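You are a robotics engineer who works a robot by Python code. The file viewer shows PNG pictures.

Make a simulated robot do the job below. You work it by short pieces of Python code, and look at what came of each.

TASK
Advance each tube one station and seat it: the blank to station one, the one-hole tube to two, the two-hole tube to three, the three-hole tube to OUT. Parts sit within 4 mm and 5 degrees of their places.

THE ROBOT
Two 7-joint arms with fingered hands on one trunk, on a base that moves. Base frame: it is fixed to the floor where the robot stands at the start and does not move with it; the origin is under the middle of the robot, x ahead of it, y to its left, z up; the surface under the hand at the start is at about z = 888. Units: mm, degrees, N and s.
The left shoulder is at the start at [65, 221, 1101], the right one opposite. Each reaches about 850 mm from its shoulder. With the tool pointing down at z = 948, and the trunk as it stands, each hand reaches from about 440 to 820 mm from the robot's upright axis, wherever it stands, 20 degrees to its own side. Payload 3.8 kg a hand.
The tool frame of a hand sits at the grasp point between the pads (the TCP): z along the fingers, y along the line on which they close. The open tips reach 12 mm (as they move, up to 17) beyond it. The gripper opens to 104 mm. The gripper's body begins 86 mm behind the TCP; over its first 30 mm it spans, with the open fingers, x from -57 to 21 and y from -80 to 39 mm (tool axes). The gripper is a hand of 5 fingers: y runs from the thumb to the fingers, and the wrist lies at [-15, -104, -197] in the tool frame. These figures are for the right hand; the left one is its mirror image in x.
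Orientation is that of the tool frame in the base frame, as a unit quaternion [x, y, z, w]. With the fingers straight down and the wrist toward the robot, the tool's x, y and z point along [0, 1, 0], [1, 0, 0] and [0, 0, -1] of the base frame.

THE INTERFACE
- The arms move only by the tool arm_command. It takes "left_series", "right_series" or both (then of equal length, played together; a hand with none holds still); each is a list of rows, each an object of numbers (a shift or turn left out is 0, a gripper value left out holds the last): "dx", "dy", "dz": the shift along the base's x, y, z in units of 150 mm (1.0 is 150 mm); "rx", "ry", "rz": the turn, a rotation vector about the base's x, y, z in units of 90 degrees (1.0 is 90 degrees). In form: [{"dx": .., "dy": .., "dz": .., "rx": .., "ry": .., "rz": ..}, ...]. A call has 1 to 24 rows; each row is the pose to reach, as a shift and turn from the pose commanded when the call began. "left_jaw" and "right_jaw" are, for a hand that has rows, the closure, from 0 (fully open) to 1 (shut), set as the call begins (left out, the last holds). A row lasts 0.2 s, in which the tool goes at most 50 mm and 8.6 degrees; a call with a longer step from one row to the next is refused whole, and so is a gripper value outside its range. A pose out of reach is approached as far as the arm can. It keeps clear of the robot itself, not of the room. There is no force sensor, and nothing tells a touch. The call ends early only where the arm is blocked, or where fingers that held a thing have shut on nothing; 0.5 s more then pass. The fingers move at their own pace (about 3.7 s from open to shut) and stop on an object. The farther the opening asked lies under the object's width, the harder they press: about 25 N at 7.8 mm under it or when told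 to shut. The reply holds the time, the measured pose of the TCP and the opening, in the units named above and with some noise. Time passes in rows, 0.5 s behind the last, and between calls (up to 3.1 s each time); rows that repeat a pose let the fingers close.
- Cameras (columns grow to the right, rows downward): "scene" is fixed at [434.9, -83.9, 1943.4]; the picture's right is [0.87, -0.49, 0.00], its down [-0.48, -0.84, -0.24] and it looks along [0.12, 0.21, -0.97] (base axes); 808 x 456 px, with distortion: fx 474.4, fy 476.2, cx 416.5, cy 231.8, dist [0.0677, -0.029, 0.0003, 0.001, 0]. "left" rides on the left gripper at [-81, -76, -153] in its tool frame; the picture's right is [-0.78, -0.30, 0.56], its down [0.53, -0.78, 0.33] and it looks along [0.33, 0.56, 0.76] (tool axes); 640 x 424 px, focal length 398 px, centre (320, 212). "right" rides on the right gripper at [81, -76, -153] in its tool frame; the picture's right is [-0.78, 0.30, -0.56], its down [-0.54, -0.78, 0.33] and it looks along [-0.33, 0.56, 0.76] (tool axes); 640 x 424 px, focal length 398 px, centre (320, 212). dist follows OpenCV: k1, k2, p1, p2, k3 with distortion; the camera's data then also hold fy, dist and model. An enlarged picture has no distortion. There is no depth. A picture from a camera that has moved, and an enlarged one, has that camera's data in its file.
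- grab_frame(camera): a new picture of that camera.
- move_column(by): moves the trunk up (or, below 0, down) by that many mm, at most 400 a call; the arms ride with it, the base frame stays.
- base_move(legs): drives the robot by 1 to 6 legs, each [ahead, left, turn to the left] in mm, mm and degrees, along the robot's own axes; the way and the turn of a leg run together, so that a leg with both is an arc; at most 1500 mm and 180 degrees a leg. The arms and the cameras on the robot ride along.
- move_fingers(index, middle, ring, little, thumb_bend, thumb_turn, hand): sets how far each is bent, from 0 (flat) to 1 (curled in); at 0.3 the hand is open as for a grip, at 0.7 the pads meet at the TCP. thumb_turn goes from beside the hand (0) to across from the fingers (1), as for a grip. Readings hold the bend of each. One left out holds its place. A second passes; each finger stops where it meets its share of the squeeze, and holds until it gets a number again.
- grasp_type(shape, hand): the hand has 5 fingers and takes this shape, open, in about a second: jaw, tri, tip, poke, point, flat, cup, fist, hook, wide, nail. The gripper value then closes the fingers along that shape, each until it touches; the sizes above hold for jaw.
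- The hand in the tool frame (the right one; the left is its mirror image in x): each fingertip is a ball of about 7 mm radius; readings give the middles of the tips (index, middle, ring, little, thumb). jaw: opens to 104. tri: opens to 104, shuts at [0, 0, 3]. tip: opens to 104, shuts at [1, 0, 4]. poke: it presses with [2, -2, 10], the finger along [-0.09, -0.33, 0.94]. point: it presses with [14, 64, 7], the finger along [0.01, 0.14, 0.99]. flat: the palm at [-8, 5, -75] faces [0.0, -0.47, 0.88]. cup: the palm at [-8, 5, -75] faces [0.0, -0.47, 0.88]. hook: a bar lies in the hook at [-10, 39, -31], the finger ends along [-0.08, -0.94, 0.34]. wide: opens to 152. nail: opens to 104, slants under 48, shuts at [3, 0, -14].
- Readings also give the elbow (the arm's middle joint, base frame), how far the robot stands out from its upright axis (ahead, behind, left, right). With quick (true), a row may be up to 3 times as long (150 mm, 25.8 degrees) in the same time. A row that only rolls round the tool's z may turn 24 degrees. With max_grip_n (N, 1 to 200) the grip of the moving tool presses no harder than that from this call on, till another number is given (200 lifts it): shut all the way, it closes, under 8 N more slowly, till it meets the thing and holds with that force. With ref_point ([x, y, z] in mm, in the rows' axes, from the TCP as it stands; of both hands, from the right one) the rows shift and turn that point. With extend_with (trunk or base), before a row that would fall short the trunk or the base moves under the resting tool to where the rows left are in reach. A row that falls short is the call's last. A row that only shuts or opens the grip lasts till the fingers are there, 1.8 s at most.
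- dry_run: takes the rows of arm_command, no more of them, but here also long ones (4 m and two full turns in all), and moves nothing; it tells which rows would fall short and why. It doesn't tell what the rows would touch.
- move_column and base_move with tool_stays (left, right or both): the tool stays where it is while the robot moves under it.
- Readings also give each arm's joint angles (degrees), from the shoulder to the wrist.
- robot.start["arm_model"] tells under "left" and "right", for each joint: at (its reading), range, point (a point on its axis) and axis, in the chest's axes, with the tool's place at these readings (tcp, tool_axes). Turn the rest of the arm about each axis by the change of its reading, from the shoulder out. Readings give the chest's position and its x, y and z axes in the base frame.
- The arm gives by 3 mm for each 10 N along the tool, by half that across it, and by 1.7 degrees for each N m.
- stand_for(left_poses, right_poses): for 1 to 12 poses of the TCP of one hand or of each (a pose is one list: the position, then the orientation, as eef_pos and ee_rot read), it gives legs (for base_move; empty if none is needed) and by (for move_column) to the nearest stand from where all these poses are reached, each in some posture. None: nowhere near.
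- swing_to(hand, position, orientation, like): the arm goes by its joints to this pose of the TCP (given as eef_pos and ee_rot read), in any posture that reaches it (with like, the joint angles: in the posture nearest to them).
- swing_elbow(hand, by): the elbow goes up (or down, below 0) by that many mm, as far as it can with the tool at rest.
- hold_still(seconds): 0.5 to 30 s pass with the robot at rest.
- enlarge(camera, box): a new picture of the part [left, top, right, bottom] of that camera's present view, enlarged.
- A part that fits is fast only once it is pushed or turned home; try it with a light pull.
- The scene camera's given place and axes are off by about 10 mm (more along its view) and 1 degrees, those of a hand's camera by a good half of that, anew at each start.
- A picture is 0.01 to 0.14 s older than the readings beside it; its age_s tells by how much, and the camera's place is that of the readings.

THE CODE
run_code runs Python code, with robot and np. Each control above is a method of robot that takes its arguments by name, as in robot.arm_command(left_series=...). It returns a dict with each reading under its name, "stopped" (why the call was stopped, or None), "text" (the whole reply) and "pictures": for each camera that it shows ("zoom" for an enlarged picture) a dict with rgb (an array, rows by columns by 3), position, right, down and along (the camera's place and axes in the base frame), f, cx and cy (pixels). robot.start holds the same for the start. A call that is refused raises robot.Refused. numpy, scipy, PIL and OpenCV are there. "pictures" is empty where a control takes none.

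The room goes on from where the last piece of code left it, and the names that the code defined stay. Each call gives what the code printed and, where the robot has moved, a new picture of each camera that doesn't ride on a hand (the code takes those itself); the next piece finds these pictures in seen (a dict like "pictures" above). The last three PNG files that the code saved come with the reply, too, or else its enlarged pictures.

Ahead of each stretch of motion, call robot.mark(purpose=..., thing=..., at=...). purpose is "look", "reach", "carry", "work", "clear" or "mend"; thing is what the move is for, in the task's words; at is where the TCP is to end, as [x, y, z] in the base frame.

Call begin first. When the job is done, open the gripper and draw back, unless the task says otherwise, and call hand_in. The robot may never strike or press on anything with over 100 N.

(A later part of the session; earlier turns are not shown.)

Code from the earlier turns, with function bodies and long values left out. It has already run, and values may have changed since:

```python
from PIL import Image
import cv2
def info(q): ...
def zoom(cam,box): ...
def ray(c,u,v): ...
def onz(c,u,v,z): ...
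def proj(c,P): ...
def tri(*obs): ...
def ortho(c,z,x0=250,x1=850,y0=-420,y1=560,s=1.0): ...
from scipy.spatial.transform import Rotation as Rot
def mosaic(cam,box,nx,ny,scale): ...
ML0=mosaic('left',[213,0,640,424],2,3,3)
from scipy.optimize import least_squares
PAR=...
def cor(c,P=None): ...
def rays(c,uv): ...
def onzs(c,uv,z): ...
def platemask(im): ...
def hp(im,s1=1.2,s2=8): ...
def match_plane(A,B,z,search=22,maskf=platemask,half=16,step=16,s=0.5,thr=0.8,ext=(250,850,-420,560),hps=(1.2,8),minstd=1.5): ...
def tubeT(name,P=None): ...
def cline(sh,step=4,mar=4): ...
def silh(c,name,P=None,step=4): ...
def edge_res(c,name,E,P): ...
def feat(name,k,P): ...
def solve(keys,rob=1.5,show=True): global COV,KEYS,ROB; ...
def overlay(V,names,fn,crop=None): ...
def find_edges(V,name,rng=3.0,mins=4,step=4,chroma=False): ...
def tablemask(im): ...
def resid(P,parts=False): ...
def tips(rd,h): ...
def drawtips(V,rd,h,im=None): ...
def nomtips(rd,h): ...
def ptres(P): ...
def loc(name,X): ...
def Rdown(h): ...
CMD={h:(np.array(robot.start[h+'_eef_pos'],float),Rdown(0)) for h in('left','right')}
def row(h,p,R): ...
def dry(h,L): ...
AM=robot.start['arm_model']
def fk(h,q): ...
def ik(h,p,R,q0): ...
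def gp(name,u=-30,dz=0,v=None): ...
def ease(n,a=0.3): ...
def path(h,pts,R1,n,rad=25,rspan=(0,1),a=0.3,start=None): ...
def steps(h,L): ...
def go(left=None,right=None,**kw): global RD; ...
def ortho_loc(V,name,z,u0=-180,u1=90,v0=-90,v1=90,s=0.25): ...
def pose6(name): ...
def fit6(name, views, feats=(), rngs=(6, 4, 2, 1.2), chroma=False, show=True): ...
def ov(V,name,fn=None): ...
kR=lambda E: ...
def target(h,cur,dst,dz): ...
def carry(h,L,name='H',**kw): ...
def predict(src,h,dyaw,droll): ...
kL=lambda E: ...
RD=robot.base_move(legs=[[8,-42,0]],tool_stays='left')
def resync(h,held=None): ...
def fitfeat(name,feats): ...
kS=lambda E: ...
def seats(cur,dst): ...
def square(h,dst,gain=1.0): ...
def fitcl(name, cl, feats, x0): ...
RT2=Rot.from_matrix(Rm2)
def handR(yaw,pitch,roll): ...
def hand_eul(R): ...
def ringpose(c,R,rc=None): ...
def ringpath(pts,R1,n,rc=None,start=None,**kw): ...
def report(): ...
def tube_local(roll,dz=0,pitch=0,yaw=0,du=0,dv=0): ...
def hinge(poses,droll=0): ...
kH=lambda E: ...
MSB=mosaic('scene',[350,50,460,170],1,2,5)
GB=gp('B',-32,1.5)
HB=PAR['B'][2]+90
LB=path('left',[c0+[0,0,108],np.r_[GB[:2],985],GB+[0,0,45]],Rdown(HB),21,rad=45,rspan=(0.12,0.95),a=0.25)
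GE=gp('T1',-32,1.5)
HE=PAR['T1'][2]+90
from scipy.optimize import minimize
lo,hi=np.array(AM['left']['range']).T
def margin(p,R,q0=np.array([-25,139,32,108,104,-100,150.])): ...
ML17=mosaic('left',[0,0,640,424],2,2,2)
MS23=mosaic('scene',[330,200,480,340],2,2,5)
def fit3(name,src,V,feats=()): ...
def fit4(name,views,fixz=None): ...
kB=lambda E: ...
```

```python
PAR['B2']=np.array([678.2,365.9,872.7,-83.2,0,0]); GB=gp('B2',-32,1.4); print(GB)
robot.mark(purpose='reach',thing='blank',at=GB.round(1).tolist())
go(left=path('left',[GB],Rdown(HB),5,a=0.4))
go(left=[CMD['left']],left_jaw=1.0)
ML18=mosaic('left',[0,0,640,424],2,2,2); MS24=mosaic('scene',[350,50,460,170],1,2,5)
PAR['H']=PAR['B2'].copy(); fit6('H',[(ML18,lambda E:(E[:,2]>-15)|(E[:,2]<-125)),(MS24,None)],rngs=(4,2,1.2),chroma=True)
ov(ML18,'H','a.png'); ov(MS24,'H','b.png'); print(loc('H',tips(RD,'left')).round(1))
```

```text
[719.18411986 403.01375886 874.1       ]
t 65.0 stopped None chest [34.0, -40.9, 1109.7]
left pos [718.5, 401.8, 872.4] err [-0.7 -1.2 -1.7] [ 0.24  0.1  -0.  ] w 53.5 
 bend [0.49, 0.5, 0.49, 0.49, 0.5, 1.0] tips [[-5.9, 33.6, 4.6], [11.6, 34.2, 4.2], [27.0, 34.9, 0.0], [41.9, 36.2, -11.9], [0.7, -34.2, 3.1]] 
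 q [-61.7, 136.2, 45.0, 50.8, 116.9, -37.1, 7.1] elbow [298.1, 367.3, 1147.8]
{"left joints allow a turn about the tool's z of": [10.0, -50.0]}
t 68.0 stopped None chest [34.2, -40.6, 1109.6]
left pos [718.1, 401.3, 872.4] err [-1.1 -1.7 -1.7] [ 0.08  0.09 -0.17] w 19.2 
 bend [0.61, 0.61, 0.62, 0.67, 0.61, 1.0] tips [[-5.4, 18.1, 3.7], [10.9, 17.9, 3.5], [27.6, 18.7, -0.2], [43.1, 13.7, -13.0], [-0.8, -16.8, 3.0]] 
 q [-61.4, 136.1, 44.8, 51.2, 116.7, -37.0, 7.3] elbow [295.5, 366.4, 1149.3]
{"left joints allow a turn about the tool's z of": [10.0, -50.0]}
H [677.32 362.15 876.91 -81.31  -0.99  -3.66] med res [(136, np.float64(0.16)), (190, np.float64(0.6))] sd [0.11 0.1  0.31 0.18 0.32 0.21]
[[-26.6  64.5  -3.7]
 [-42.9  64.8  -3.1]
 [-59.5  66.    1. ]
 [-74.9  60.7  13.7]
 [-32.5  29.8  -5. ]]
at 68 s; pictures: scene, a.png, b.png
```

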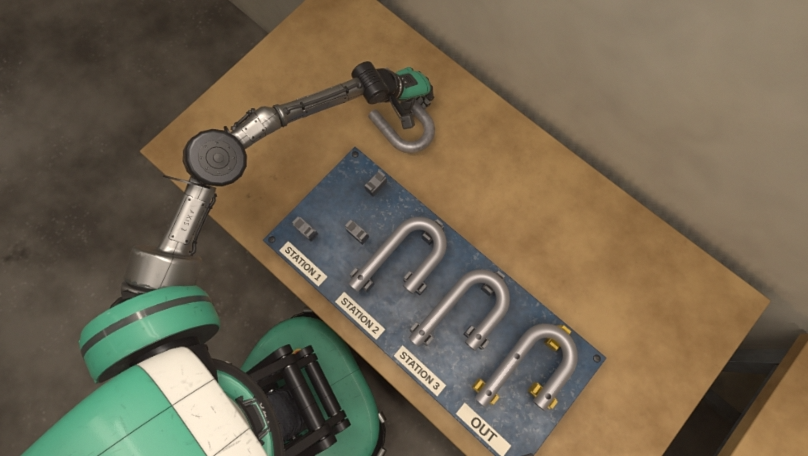

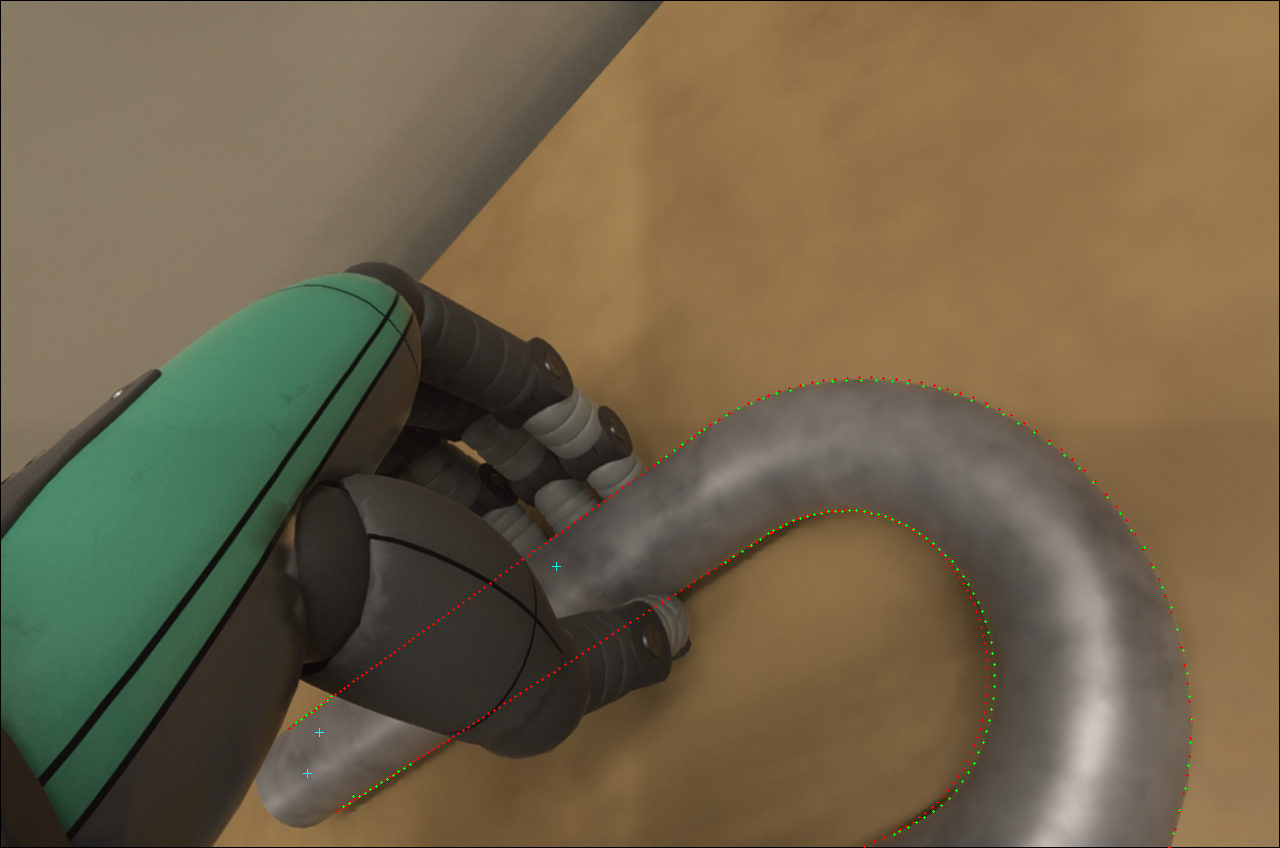

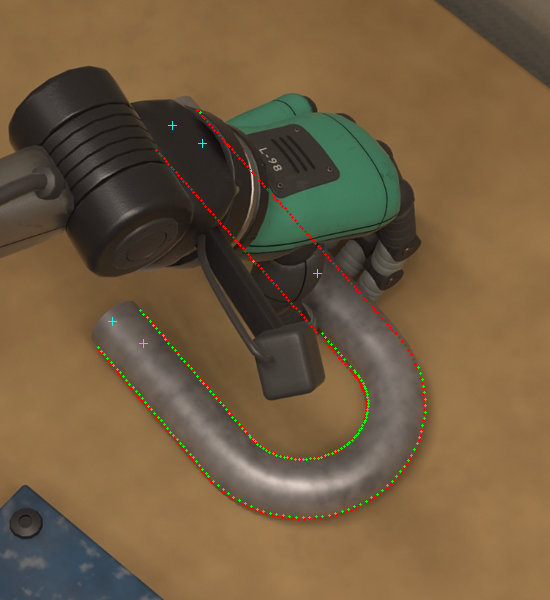

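```python
robot.mark(purpose='carry',thing='blank',at=GE.round(1).tolist())
PAR['H']=np.array([677.3,364,872.8,-82,0,0.])
carry('left',path('left',[GB+[0,0,35]],Rdown(HB),5,a=0.45))
ML19=mosaic('left',[0,0,640,424],2,2,2); MS25=mosaic('scene',[350,40,460,160],1,2,5)
kB=lambda E:(E[:,2]>-15)|(E[:,2]<-125)
fit6('H',[(ML19,kB),(MS25,None)],rngs=(8,6,4,2,1.2),chroma=True)
ov(ML19,'H','a.png'); ov(MS25,'H','b.png'); print(loc('H',tips(RD,'left')).round(1))
```

```text
t 69.6 stopped None chest [36.3, -40.5, 1109.3]
left pos [717.1, 402.1, 909.0] err [-2.1 -0.9 -0.1] [ 0.26 -0.23  0.16] w 18.8 
 bend [0.61, 0.62, 0.62, 0.67, 0.61, 1.0] tips [[-5.4, 18.1, 3.7], [10.9, 17.9, 3.5], [28.6, 17.4, -0.8], [43.1, 13.7, -13.0], [-0.9, -18.0, 2.8]] 
 q [-57.2, 135.6, 44.8, 52.3, 115.9, -40.4, 7.8] elbow [286.1, 371.3, 1164.9]
{"left joints allow a turn about the tool's z of": [20.0, -50.0]}
H [679.21 363.11 906.45 -80.29  -0.12  -0.14] med res [(139, np.float64(0.3)), (197, np.float64(0.36))] sd [0.18 0.15 0.45 0.19 0.35 0.3 ]
[[-25.8  61.8  -0.9]
 [-42.1  62.3  -0.6]
 [-59.8  62.7   3.8]
 [-74.4  59.6  16.1]
 [-32.   25.9  -0.2]]
at 70 s; pictures: scene, a.png, b.png
```

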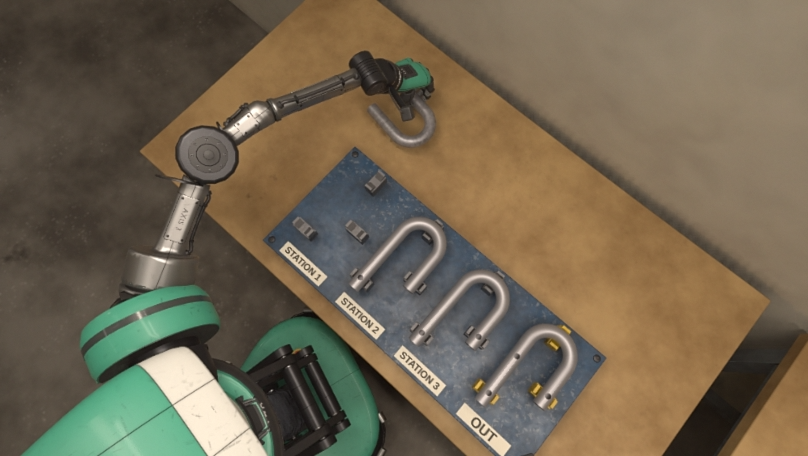

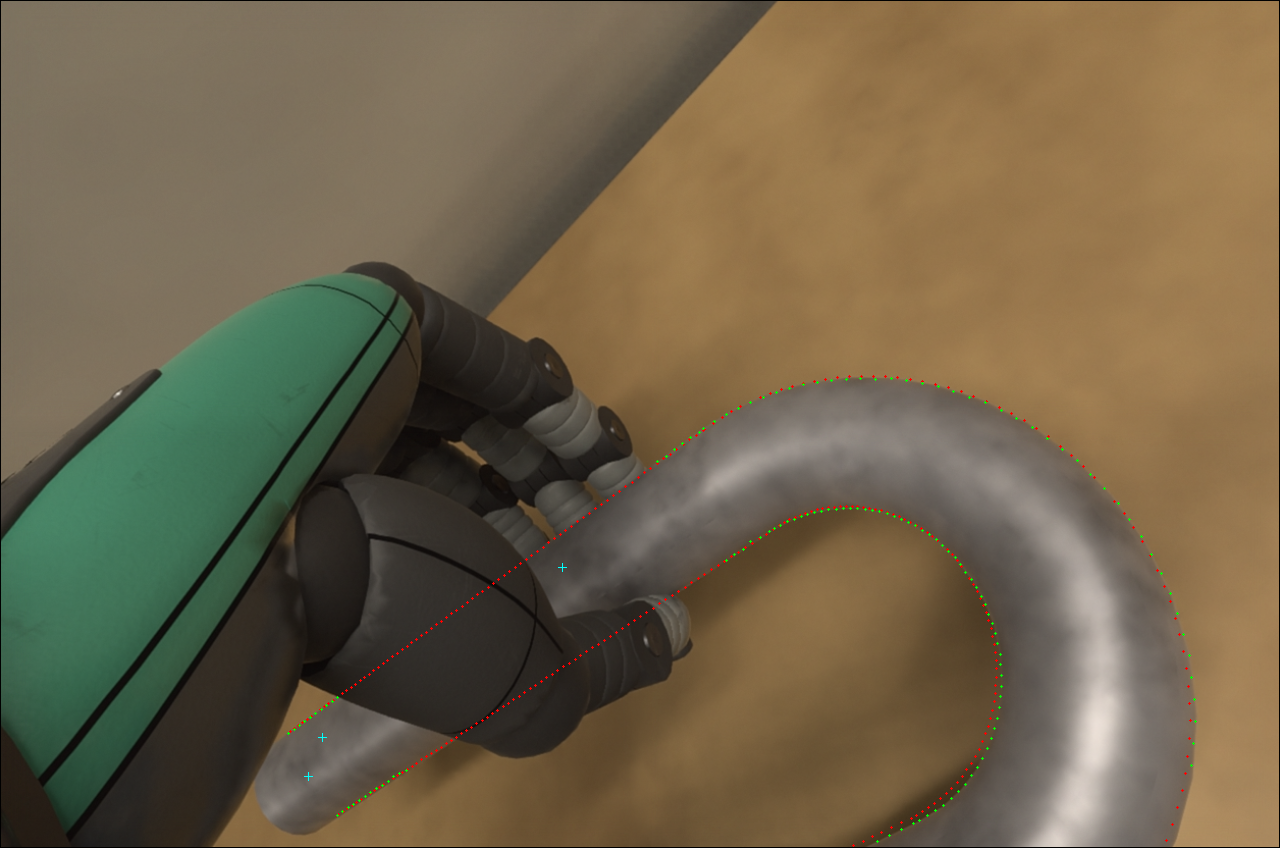

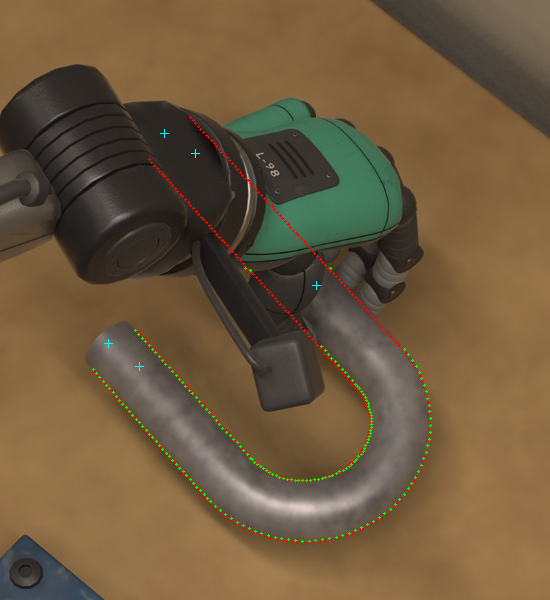

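```python
p,R=target('left','H','T1',19); print(p,hand_eul(R))
L=path('left',[np.r_[GB[:2],980],np.r_[p[:2],980],p],R,22,rad=50,rspan=(0.03,0.95),a=0.3); print(steps('left',L))
r=dry('left',L+[(p-[0,0,11],R),(p-[0,0,22],R)])
if 'every row is in reach' in r['text']:
    robot.mark(purpose='carry',thing='blank',at=(p-[0,0,19]).round(1).tolist())
    carry('left',L)
    ML20=mosaic('left',[0,0,640,424],2,2,2); MS26=mosaic('scene',[270,140,420,270],2,2,5)
    fit6('H',[(ML20,kB)],rngs=(6,4,2,1.2)); seats('H','T1')
    ov(ML20,'H','a.png'); ov(MS26,'H','b.png'); print(loc('H',tips(RD,'left')).round(1))
```

```text
[449.52642024 294.12700113 953.56648917] [177.01958394  -0.12207672  -0.13485127]
(np.float64(23.124583383975335), np.float64(6.99467450417702))
every row is in reach
left fingertips at the last pose, as now bent (base frame): [[449.0, 314.0, 927.0], [433.0, 309.0, 927.0], [417.0, 304.0, 932.0], [403.0, 296.0, 944.0], [454.0, 278.0, 928.0]]
t 74.4 stopped None chest [33.7, -40.9, 1110.8]
left pos [449.6, 296.2, 952.0] err [ 0.1  2.1 -1.6] [ 0.2   0.23 -0.04] w 18.6 
 bend [0.61, 0.62, 0.62, 0.67, 0.61, 1.0] tips [[-5.4, 18.1, 3.7], [10.9, 17.9, 3.5], [27.3, 19.4, 0.0], [43.1, 13.7, -13.0], [-0.9, -18.0, 2.8]] 
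 q [-23.7, 135.0, 31.5, 112.6, 101.4, -99.3, 150.2] elbow [218.4, 378.7, 1266.2]
{"left joints allow a turn about the tool's z of": [310.0, -40.0]}
H [495.62 262.08 951.61  18.25  -0.11   1.84] med res [(139, np.float64(0.06))] sd [0.08 0.14 0.55 0.24 0.4  0.57]
seat offsets [[1.2, 2.2, 21.1], [0.3, 1.6, 18.3], [0.7, 0.5, 20.0]]
[[-26.9  64.6  -5.2]
 [-43.2  65.   -4.9]
 [-59.5  67.3  -1.4]
 [-75.4  62.6  11.8]
 [-32.9  28.7  -3.4]]
at 74 s; pictures: scene, a.png, b.png
```

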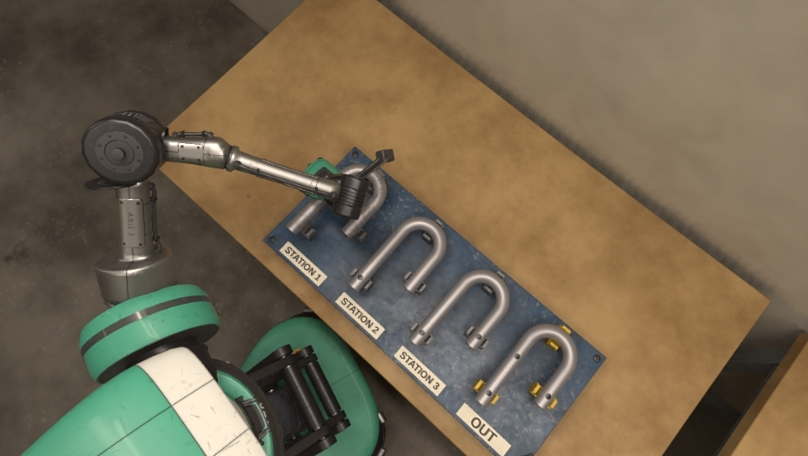

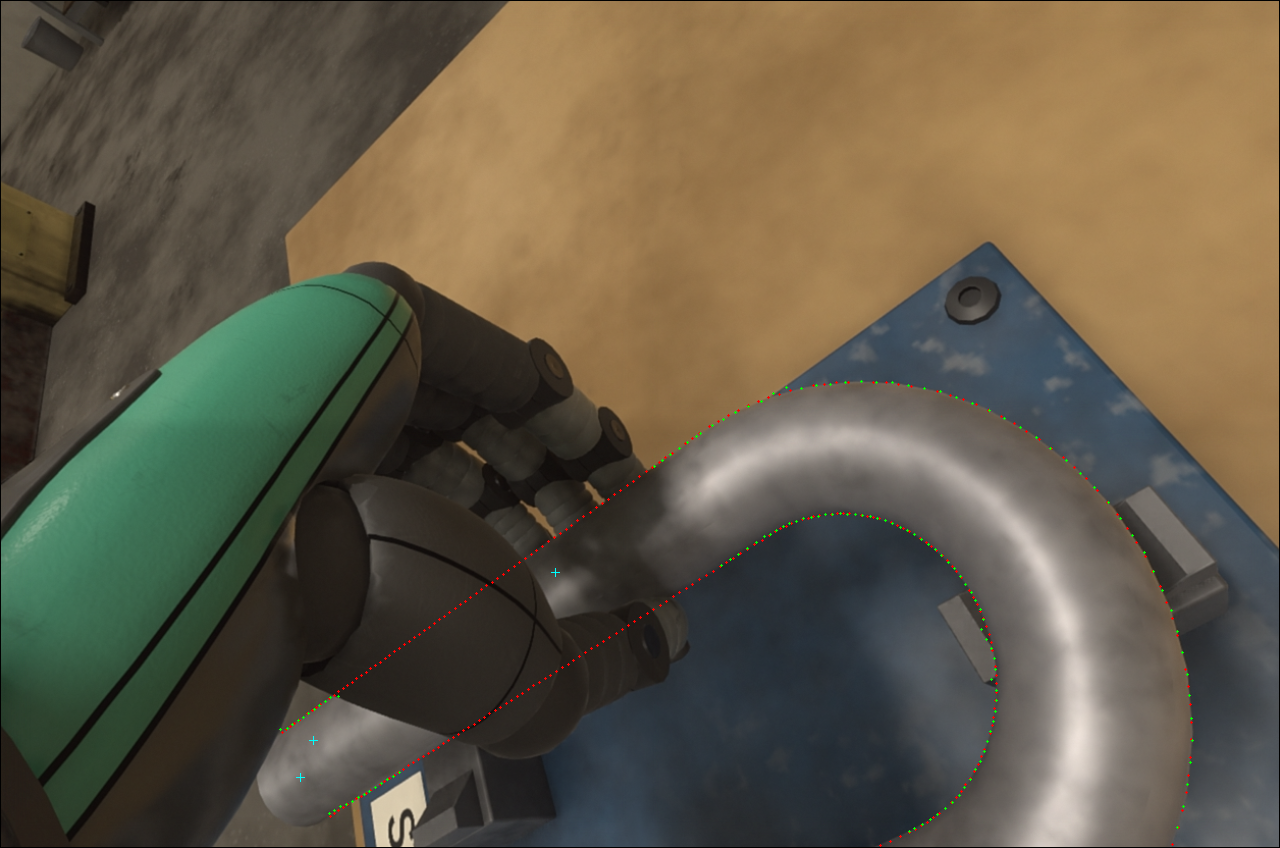

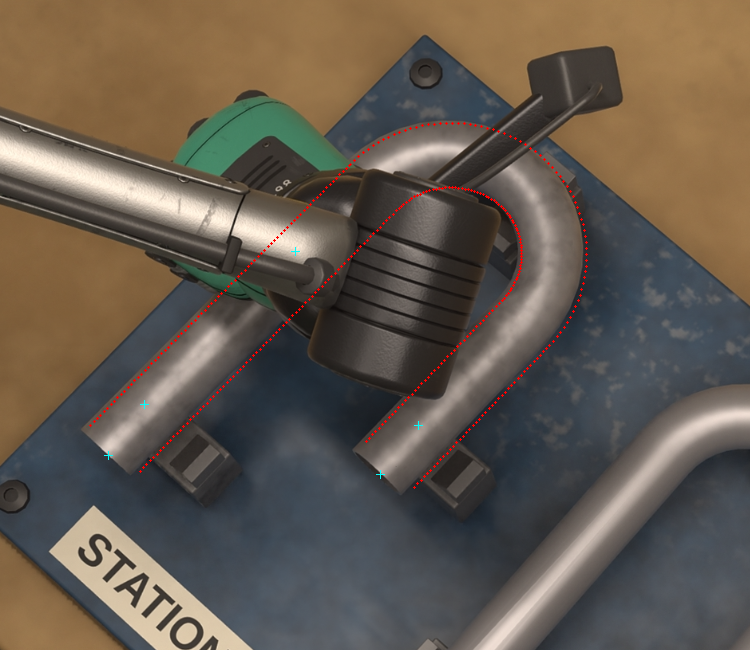

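```python
kS1=lambda E:((E[:,3]>0)&(E[:,2]<-95))|((E[:,3]<0)&((E[:,2]<-65)|(E[:,2]>-5)))
fit6('H',[(ML20,kB),(MS26,kS1)],rngs=(3,2,1.2)); seats('H','T1')
p,R=target('left','H','T1',-0.3); print(p,CMD['left'][0])
L=path('left',[p+[0,0,10],p],R,5,rad=5,rspan=(0,0.55),a=0.45)
r=dry('left',L)
if 'every row is in reach' in r['text'] and np.linalg.norm((p-CMD['left'][0])[:2])<6:
    carry('left',L)
    ML21=mosaic('left',[0,0,640,424],2,2,2); MS27=mosaic('scene',[270,140,420,270],2,2,5)
    fit6('H',[(ML21,kB),(MS27,kS1)],rngs=(4,3,2,1.2)); seats('H','T1')
    PAR['S1']=PAR['T1'].copy(); fit6('S1',[(MS27,kS1)],rngs=(3,2,1.2)); seats('S1','T1')
    ov(ML21,'T1','a.png'); ov(MS27,'T1','b.png')
```

```text
H [494.64 263.14 951.48  17.1   -1.56  -1.14] med res [(125, np.float64(0.35)), (126, np.float64(0.2))] sd [0.08 0.2  0.54 0.16 0.32 0.35]
seat offsets [[1.6, 6.2, 15.2], [-1.2, 4.2, 18.9], [0.1, 0.9, 21.0]]
[449.31301097 290.55751159 935.30229499] [449.52642024 294.12700113 953.56648917]
every row is in reach
left fingertips at the last pose, as now bent (base frame): [[449.0, 310.0, 931.0], [432.0, 305.0, 932.0], [417.0, 301.0, 936.0], [404.0, 291.0, 949.0], [455.0, 274.0, 932.0]]
t 75.8 stopped None chest [33.6, -41.0, 1110.8]
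left pos [447.6, 290.1, 935.5] err [-1.7 -0.5  0.2] [-0.08  0.17  0.09] w 18.6 
 bend [0.61, 0.62, 0.61, 0.67, 0.61, 1.0] tips [[-5.4, 18.1, 3.7], [10.9, 17.9, 3.5], [27.3, 19.4, 0.0], [43.1, 13.7, -13.0], [-0.9, -18.0, 2.8]] 
 q [-27.2, 137.1, 31.6, 111.0, 102.9, -98.5, 151.9] elbow [234.2, 365.7, 1260.9]
{"left joints allow a turn about the tool's z of": [310.0, -30.0]}
H [495.29 259.52 933.12  19.02  -0.18   1.98] med res [(137, np.float64(0.3)), (119, np.float64(0.31))] sd [0.11 0.2  0.51 0.15 0.29 0.41]
seat offsets [[-0.6, -1.9, 2.5], [-0.3, -1.6, -0.4], [-0.4, -1.2, 1.5]]
S1 [495.31 260.89  19.19] med res [(118, np.float64(0.21))] sd [0.11 0.16 0.07]
seat offsets [[-0.3, -1.0, 0.0], [0.3, -0.5, 0.0], [0.0, 0.2, 0.0]]
at 76 s; pictures: scene, a.png, b.png
```

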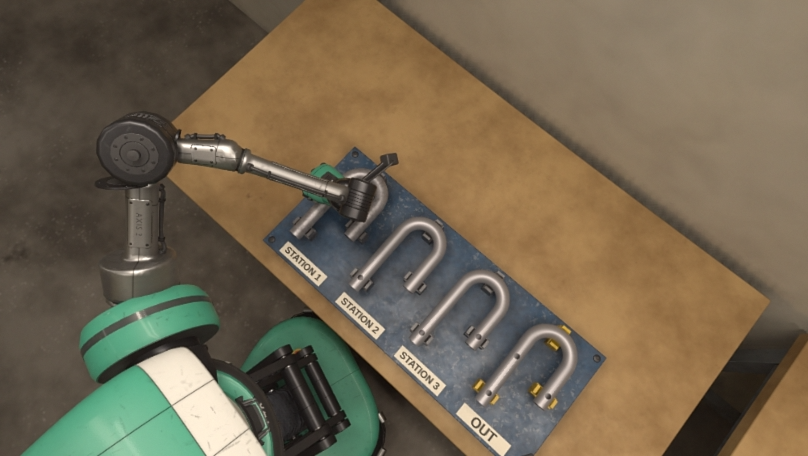

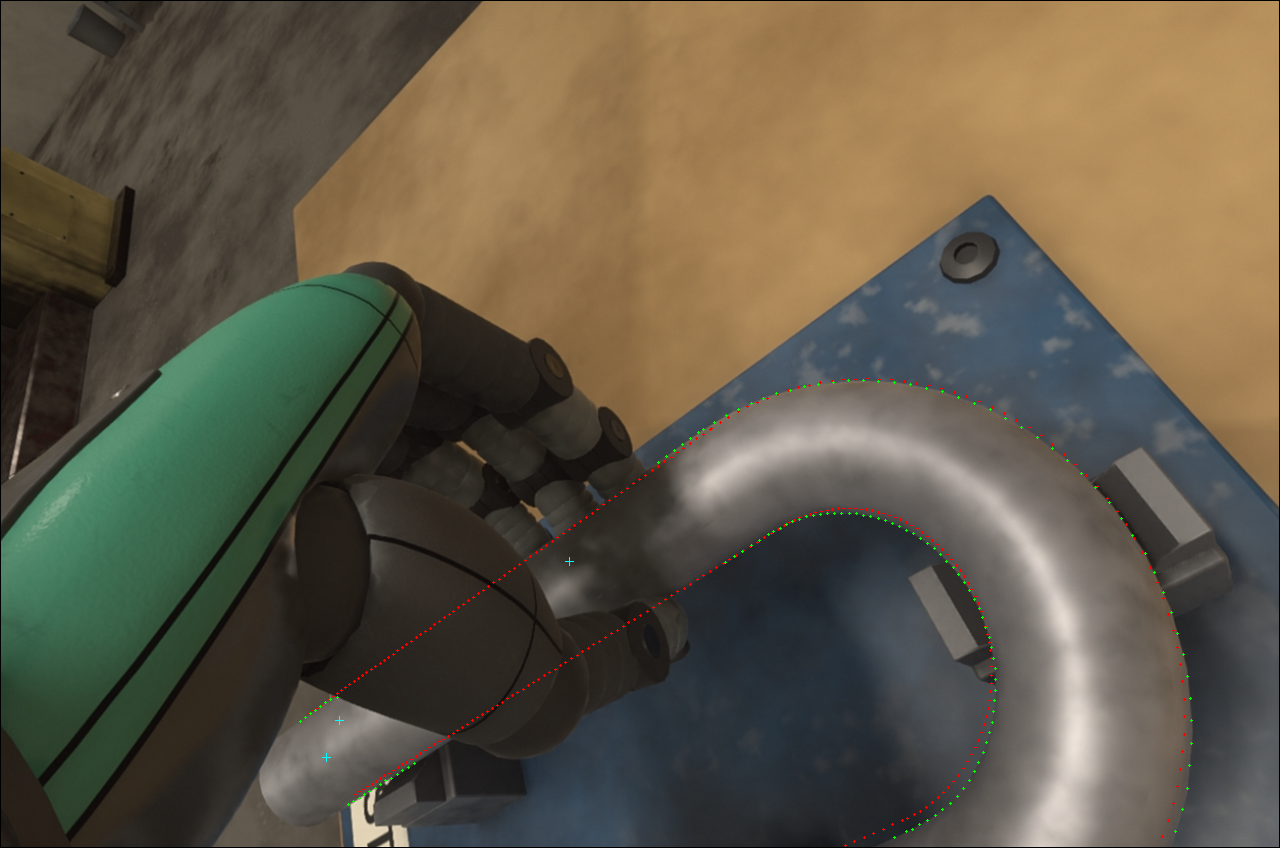

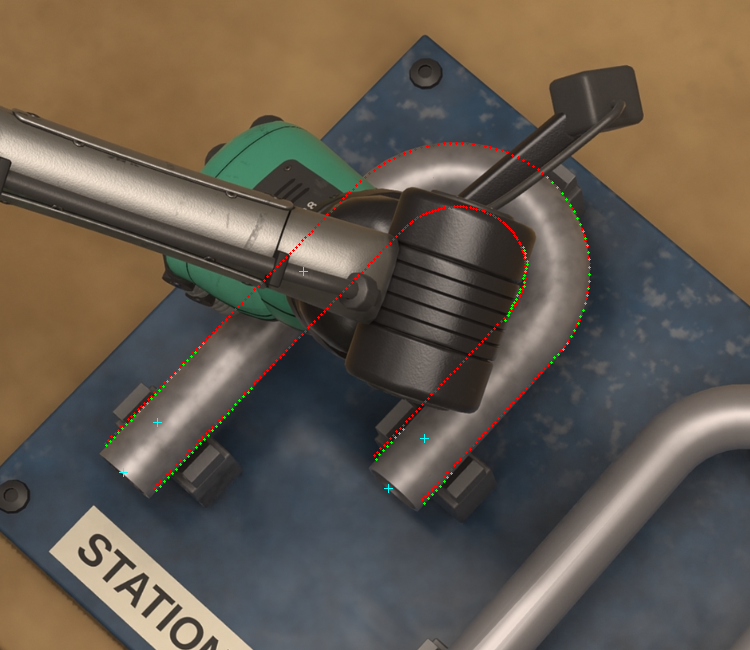

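```python
p0,R0_=CMD['left']; p1=p0+[0.3,0.7,-2]
PL=np.array([420.,470,1060])
LF=path('left',[p1+[0,0,85],PL],Rdown(45),14,rad=45,rspan=(0.17,1),a=0.25,start=(p1,R0_)); print(steps('left',LF))
r=dry('left',[(p1,R0_)]+LF)
if 'every row is in reach' in r['text']:
    robot.mark(purpose='clear',thing='blank',at=PL.tolist())
    go(left=[(p1,R0_)]*6,left_jaw=0.44)
    if RD['left_gripper_width']>45:
        go(left=LF,left_jaw=0.2)
    MF=mosaic('scene',[260,140,620,440],3,4,4)
    for nm,src in (('S1','T1'),('S2','T2'),('S3','T3'),('S4','T4')):
        fit3(nm,src,MF); print('  diff',(PAR[nm]-PAR[src]).round(2)); seats(nm,src)
    MF.pop('E'); im=MF['rgb'].copy(); c=cor(MF)
    for n in ('T1','T2','T3','T4'):
        for q in proj(c,silh(c,n,step=3)[0]): cv2.circle(im,(int(round(q[0])),int(round(q[1]))),1,(255,0,0),-1)
    Image.fromarray(im).save('a.png')
```

```text
(np.float64(24.587379771458696), np.float64(7.190593334279942))
every row is in reach
left fingertips at the last pose, as now bent (base frame): [[436.0, 479.0, 1056.0], [424.0, 491.0, 1056.0], [413.0, 503.0, 1060.0], [399.0, 511.0, 1072.0], [407.0, 457.0, 1057.0]]
t 77.3 stopped None chest [33.3, -41.2, 1110.8]
left pos [449.3, 290.0, 932.9] err [-0.3 -1.3 -0.4] [-0.08  0.17  0.09] w 56.9 
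 bend [0.48, 0.48, 0.48, 0.47, 0.49, 1.0] tips [[-6.5, 35.4, 3.8], [11.8, 35.9, 4.1], [26.7, 36.5, 1.5], [42.2, 38.7, -11.9], [-0.1, -36.4, 3.0]] 
 q [-27.6, 137.1, 31.5, 110.8, 102.7, -98.2, 151.9] elbow [232.8, 368.6, 1261.3]
{"left joints allow a turn about the tool's z of": [80.0, -30.0]}
t 80.5 stopped None chest [33.3, -41.0, 1111.1]
left pos [419.4, 470.2, 1060.8] err [-0.6  0.2  0.8] [-0.06  0.15  0.23] w 82.0 
 bend [0.38, 0.38, 0.38, 0.38, 0.39, 0.98] tips [[-5.6, 47.7, 4.1], [11.2, 49.3, 4.7], [26.3, 48.4, 1.7], [43.3, 49.1, -15.6], [0.6, -49.2, 3.0]] 
 q [57.2, 113.9, -29.5, 115.9, 82.1, -79.3, 58.4] elbow [11.9, 451.0, 1192.2]
{"left joints allow a turn about the tool's z of": [120.0, -140.0]}
S1 [495.46 260.93  19.21] med res [(310, np.float64(0.01))] sd [0.06 0.05 0.04]
  diff [ 0.22 -0.04  0.4 ]
seat offsets [[-0.1, -1.1, 0.0], [0.5, -0.6, 0.0], [0.2, 0.2, 0.0]]
S2 [550.26 101.91  19.91] med res [(310, np.float64(0.13))] sd [0.06 0.06 0.04]
  diff [0.04 2.12 1.02]
seat offsets [[-0.1, -0.4, 0.0], [1.5, 0.8, 0.0], [0.7, 2.8, 0.0]]
S3 [605.09 -61.43  18.42] med res [(310, np.float64(0.14))] sd [0.06 0.06 0.05]
  diff [-0.08  0.08 -0.33]
seat offsets [[0.2, 0.9, 0.0], [-0.3, 0.5, 0.0], [-0.1, -0.2, 0.0]]
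S4 [ 661.31 -221.54   19.55] med res [(310, np.float64(0.12))] sd [0.07 0.05 0.04]
  diff [1.42 1.18 0.77]
seat offsets [[1.1, -1.2, 0.0], [2.3, -0.2, 0.0], [1.7, 1.3, 0.0]]
at 81 s; pictures: scene, a.png
```

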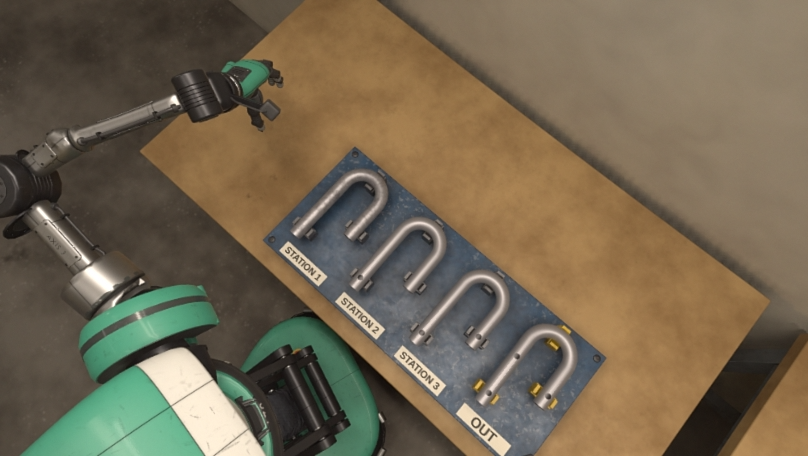

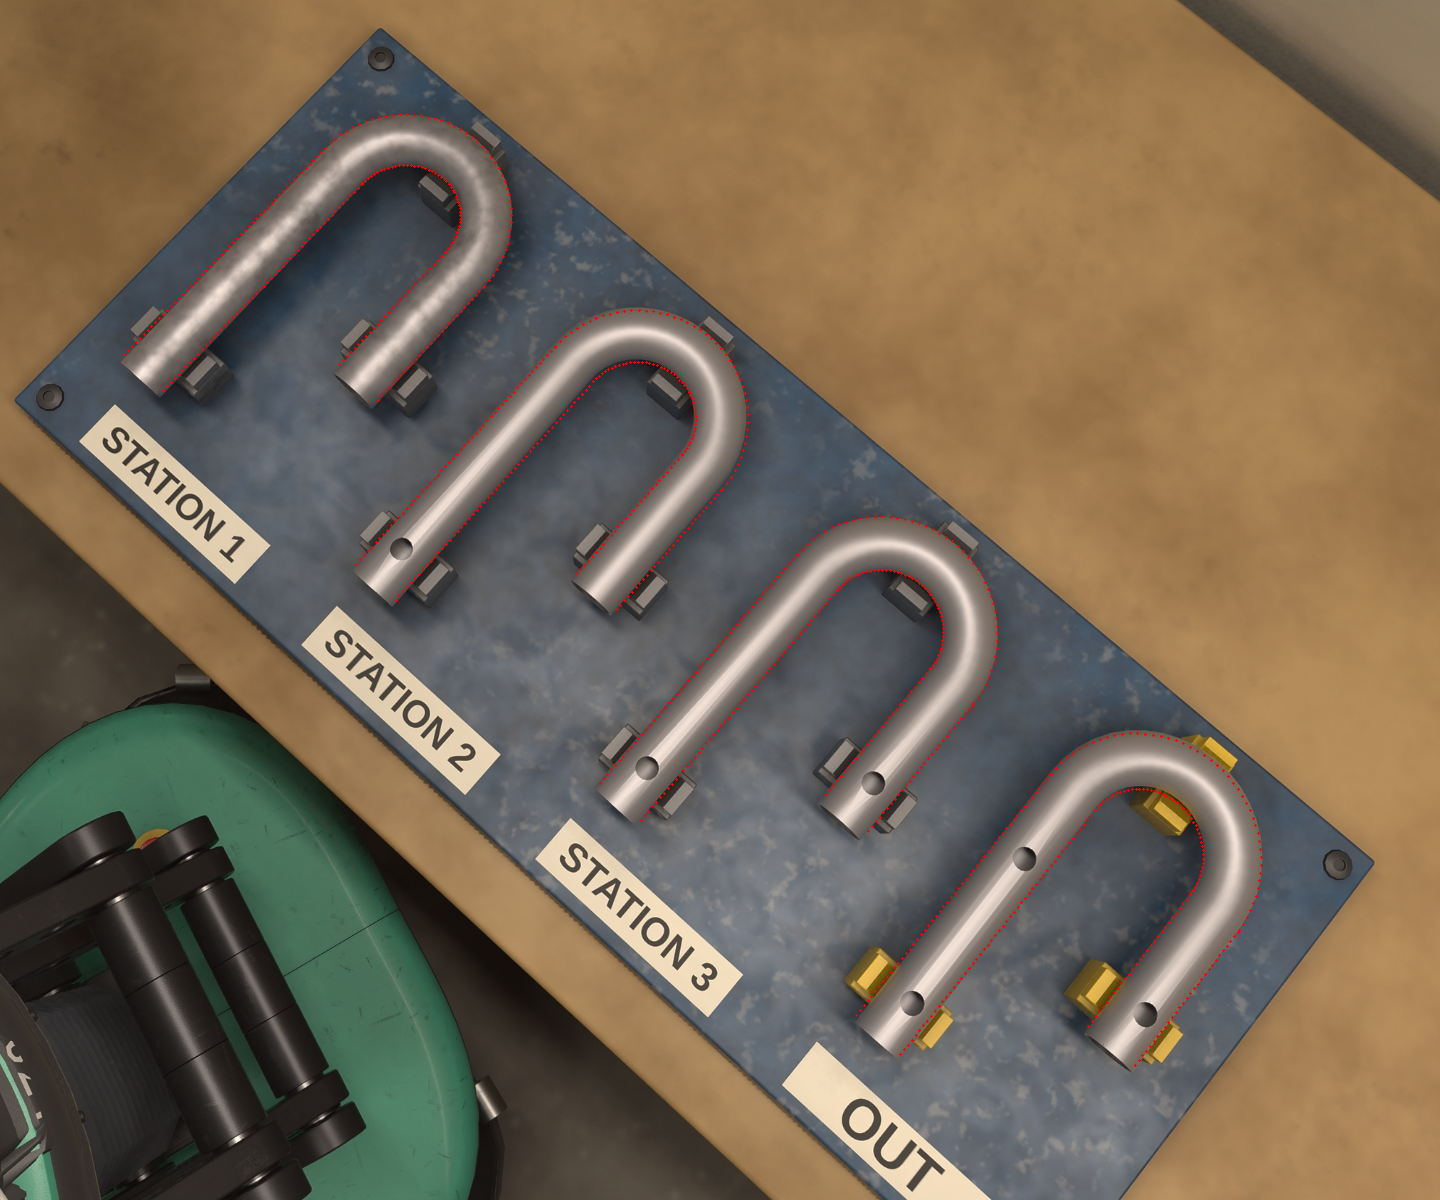

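Request:
hand_in()

```text
Handed in.
```

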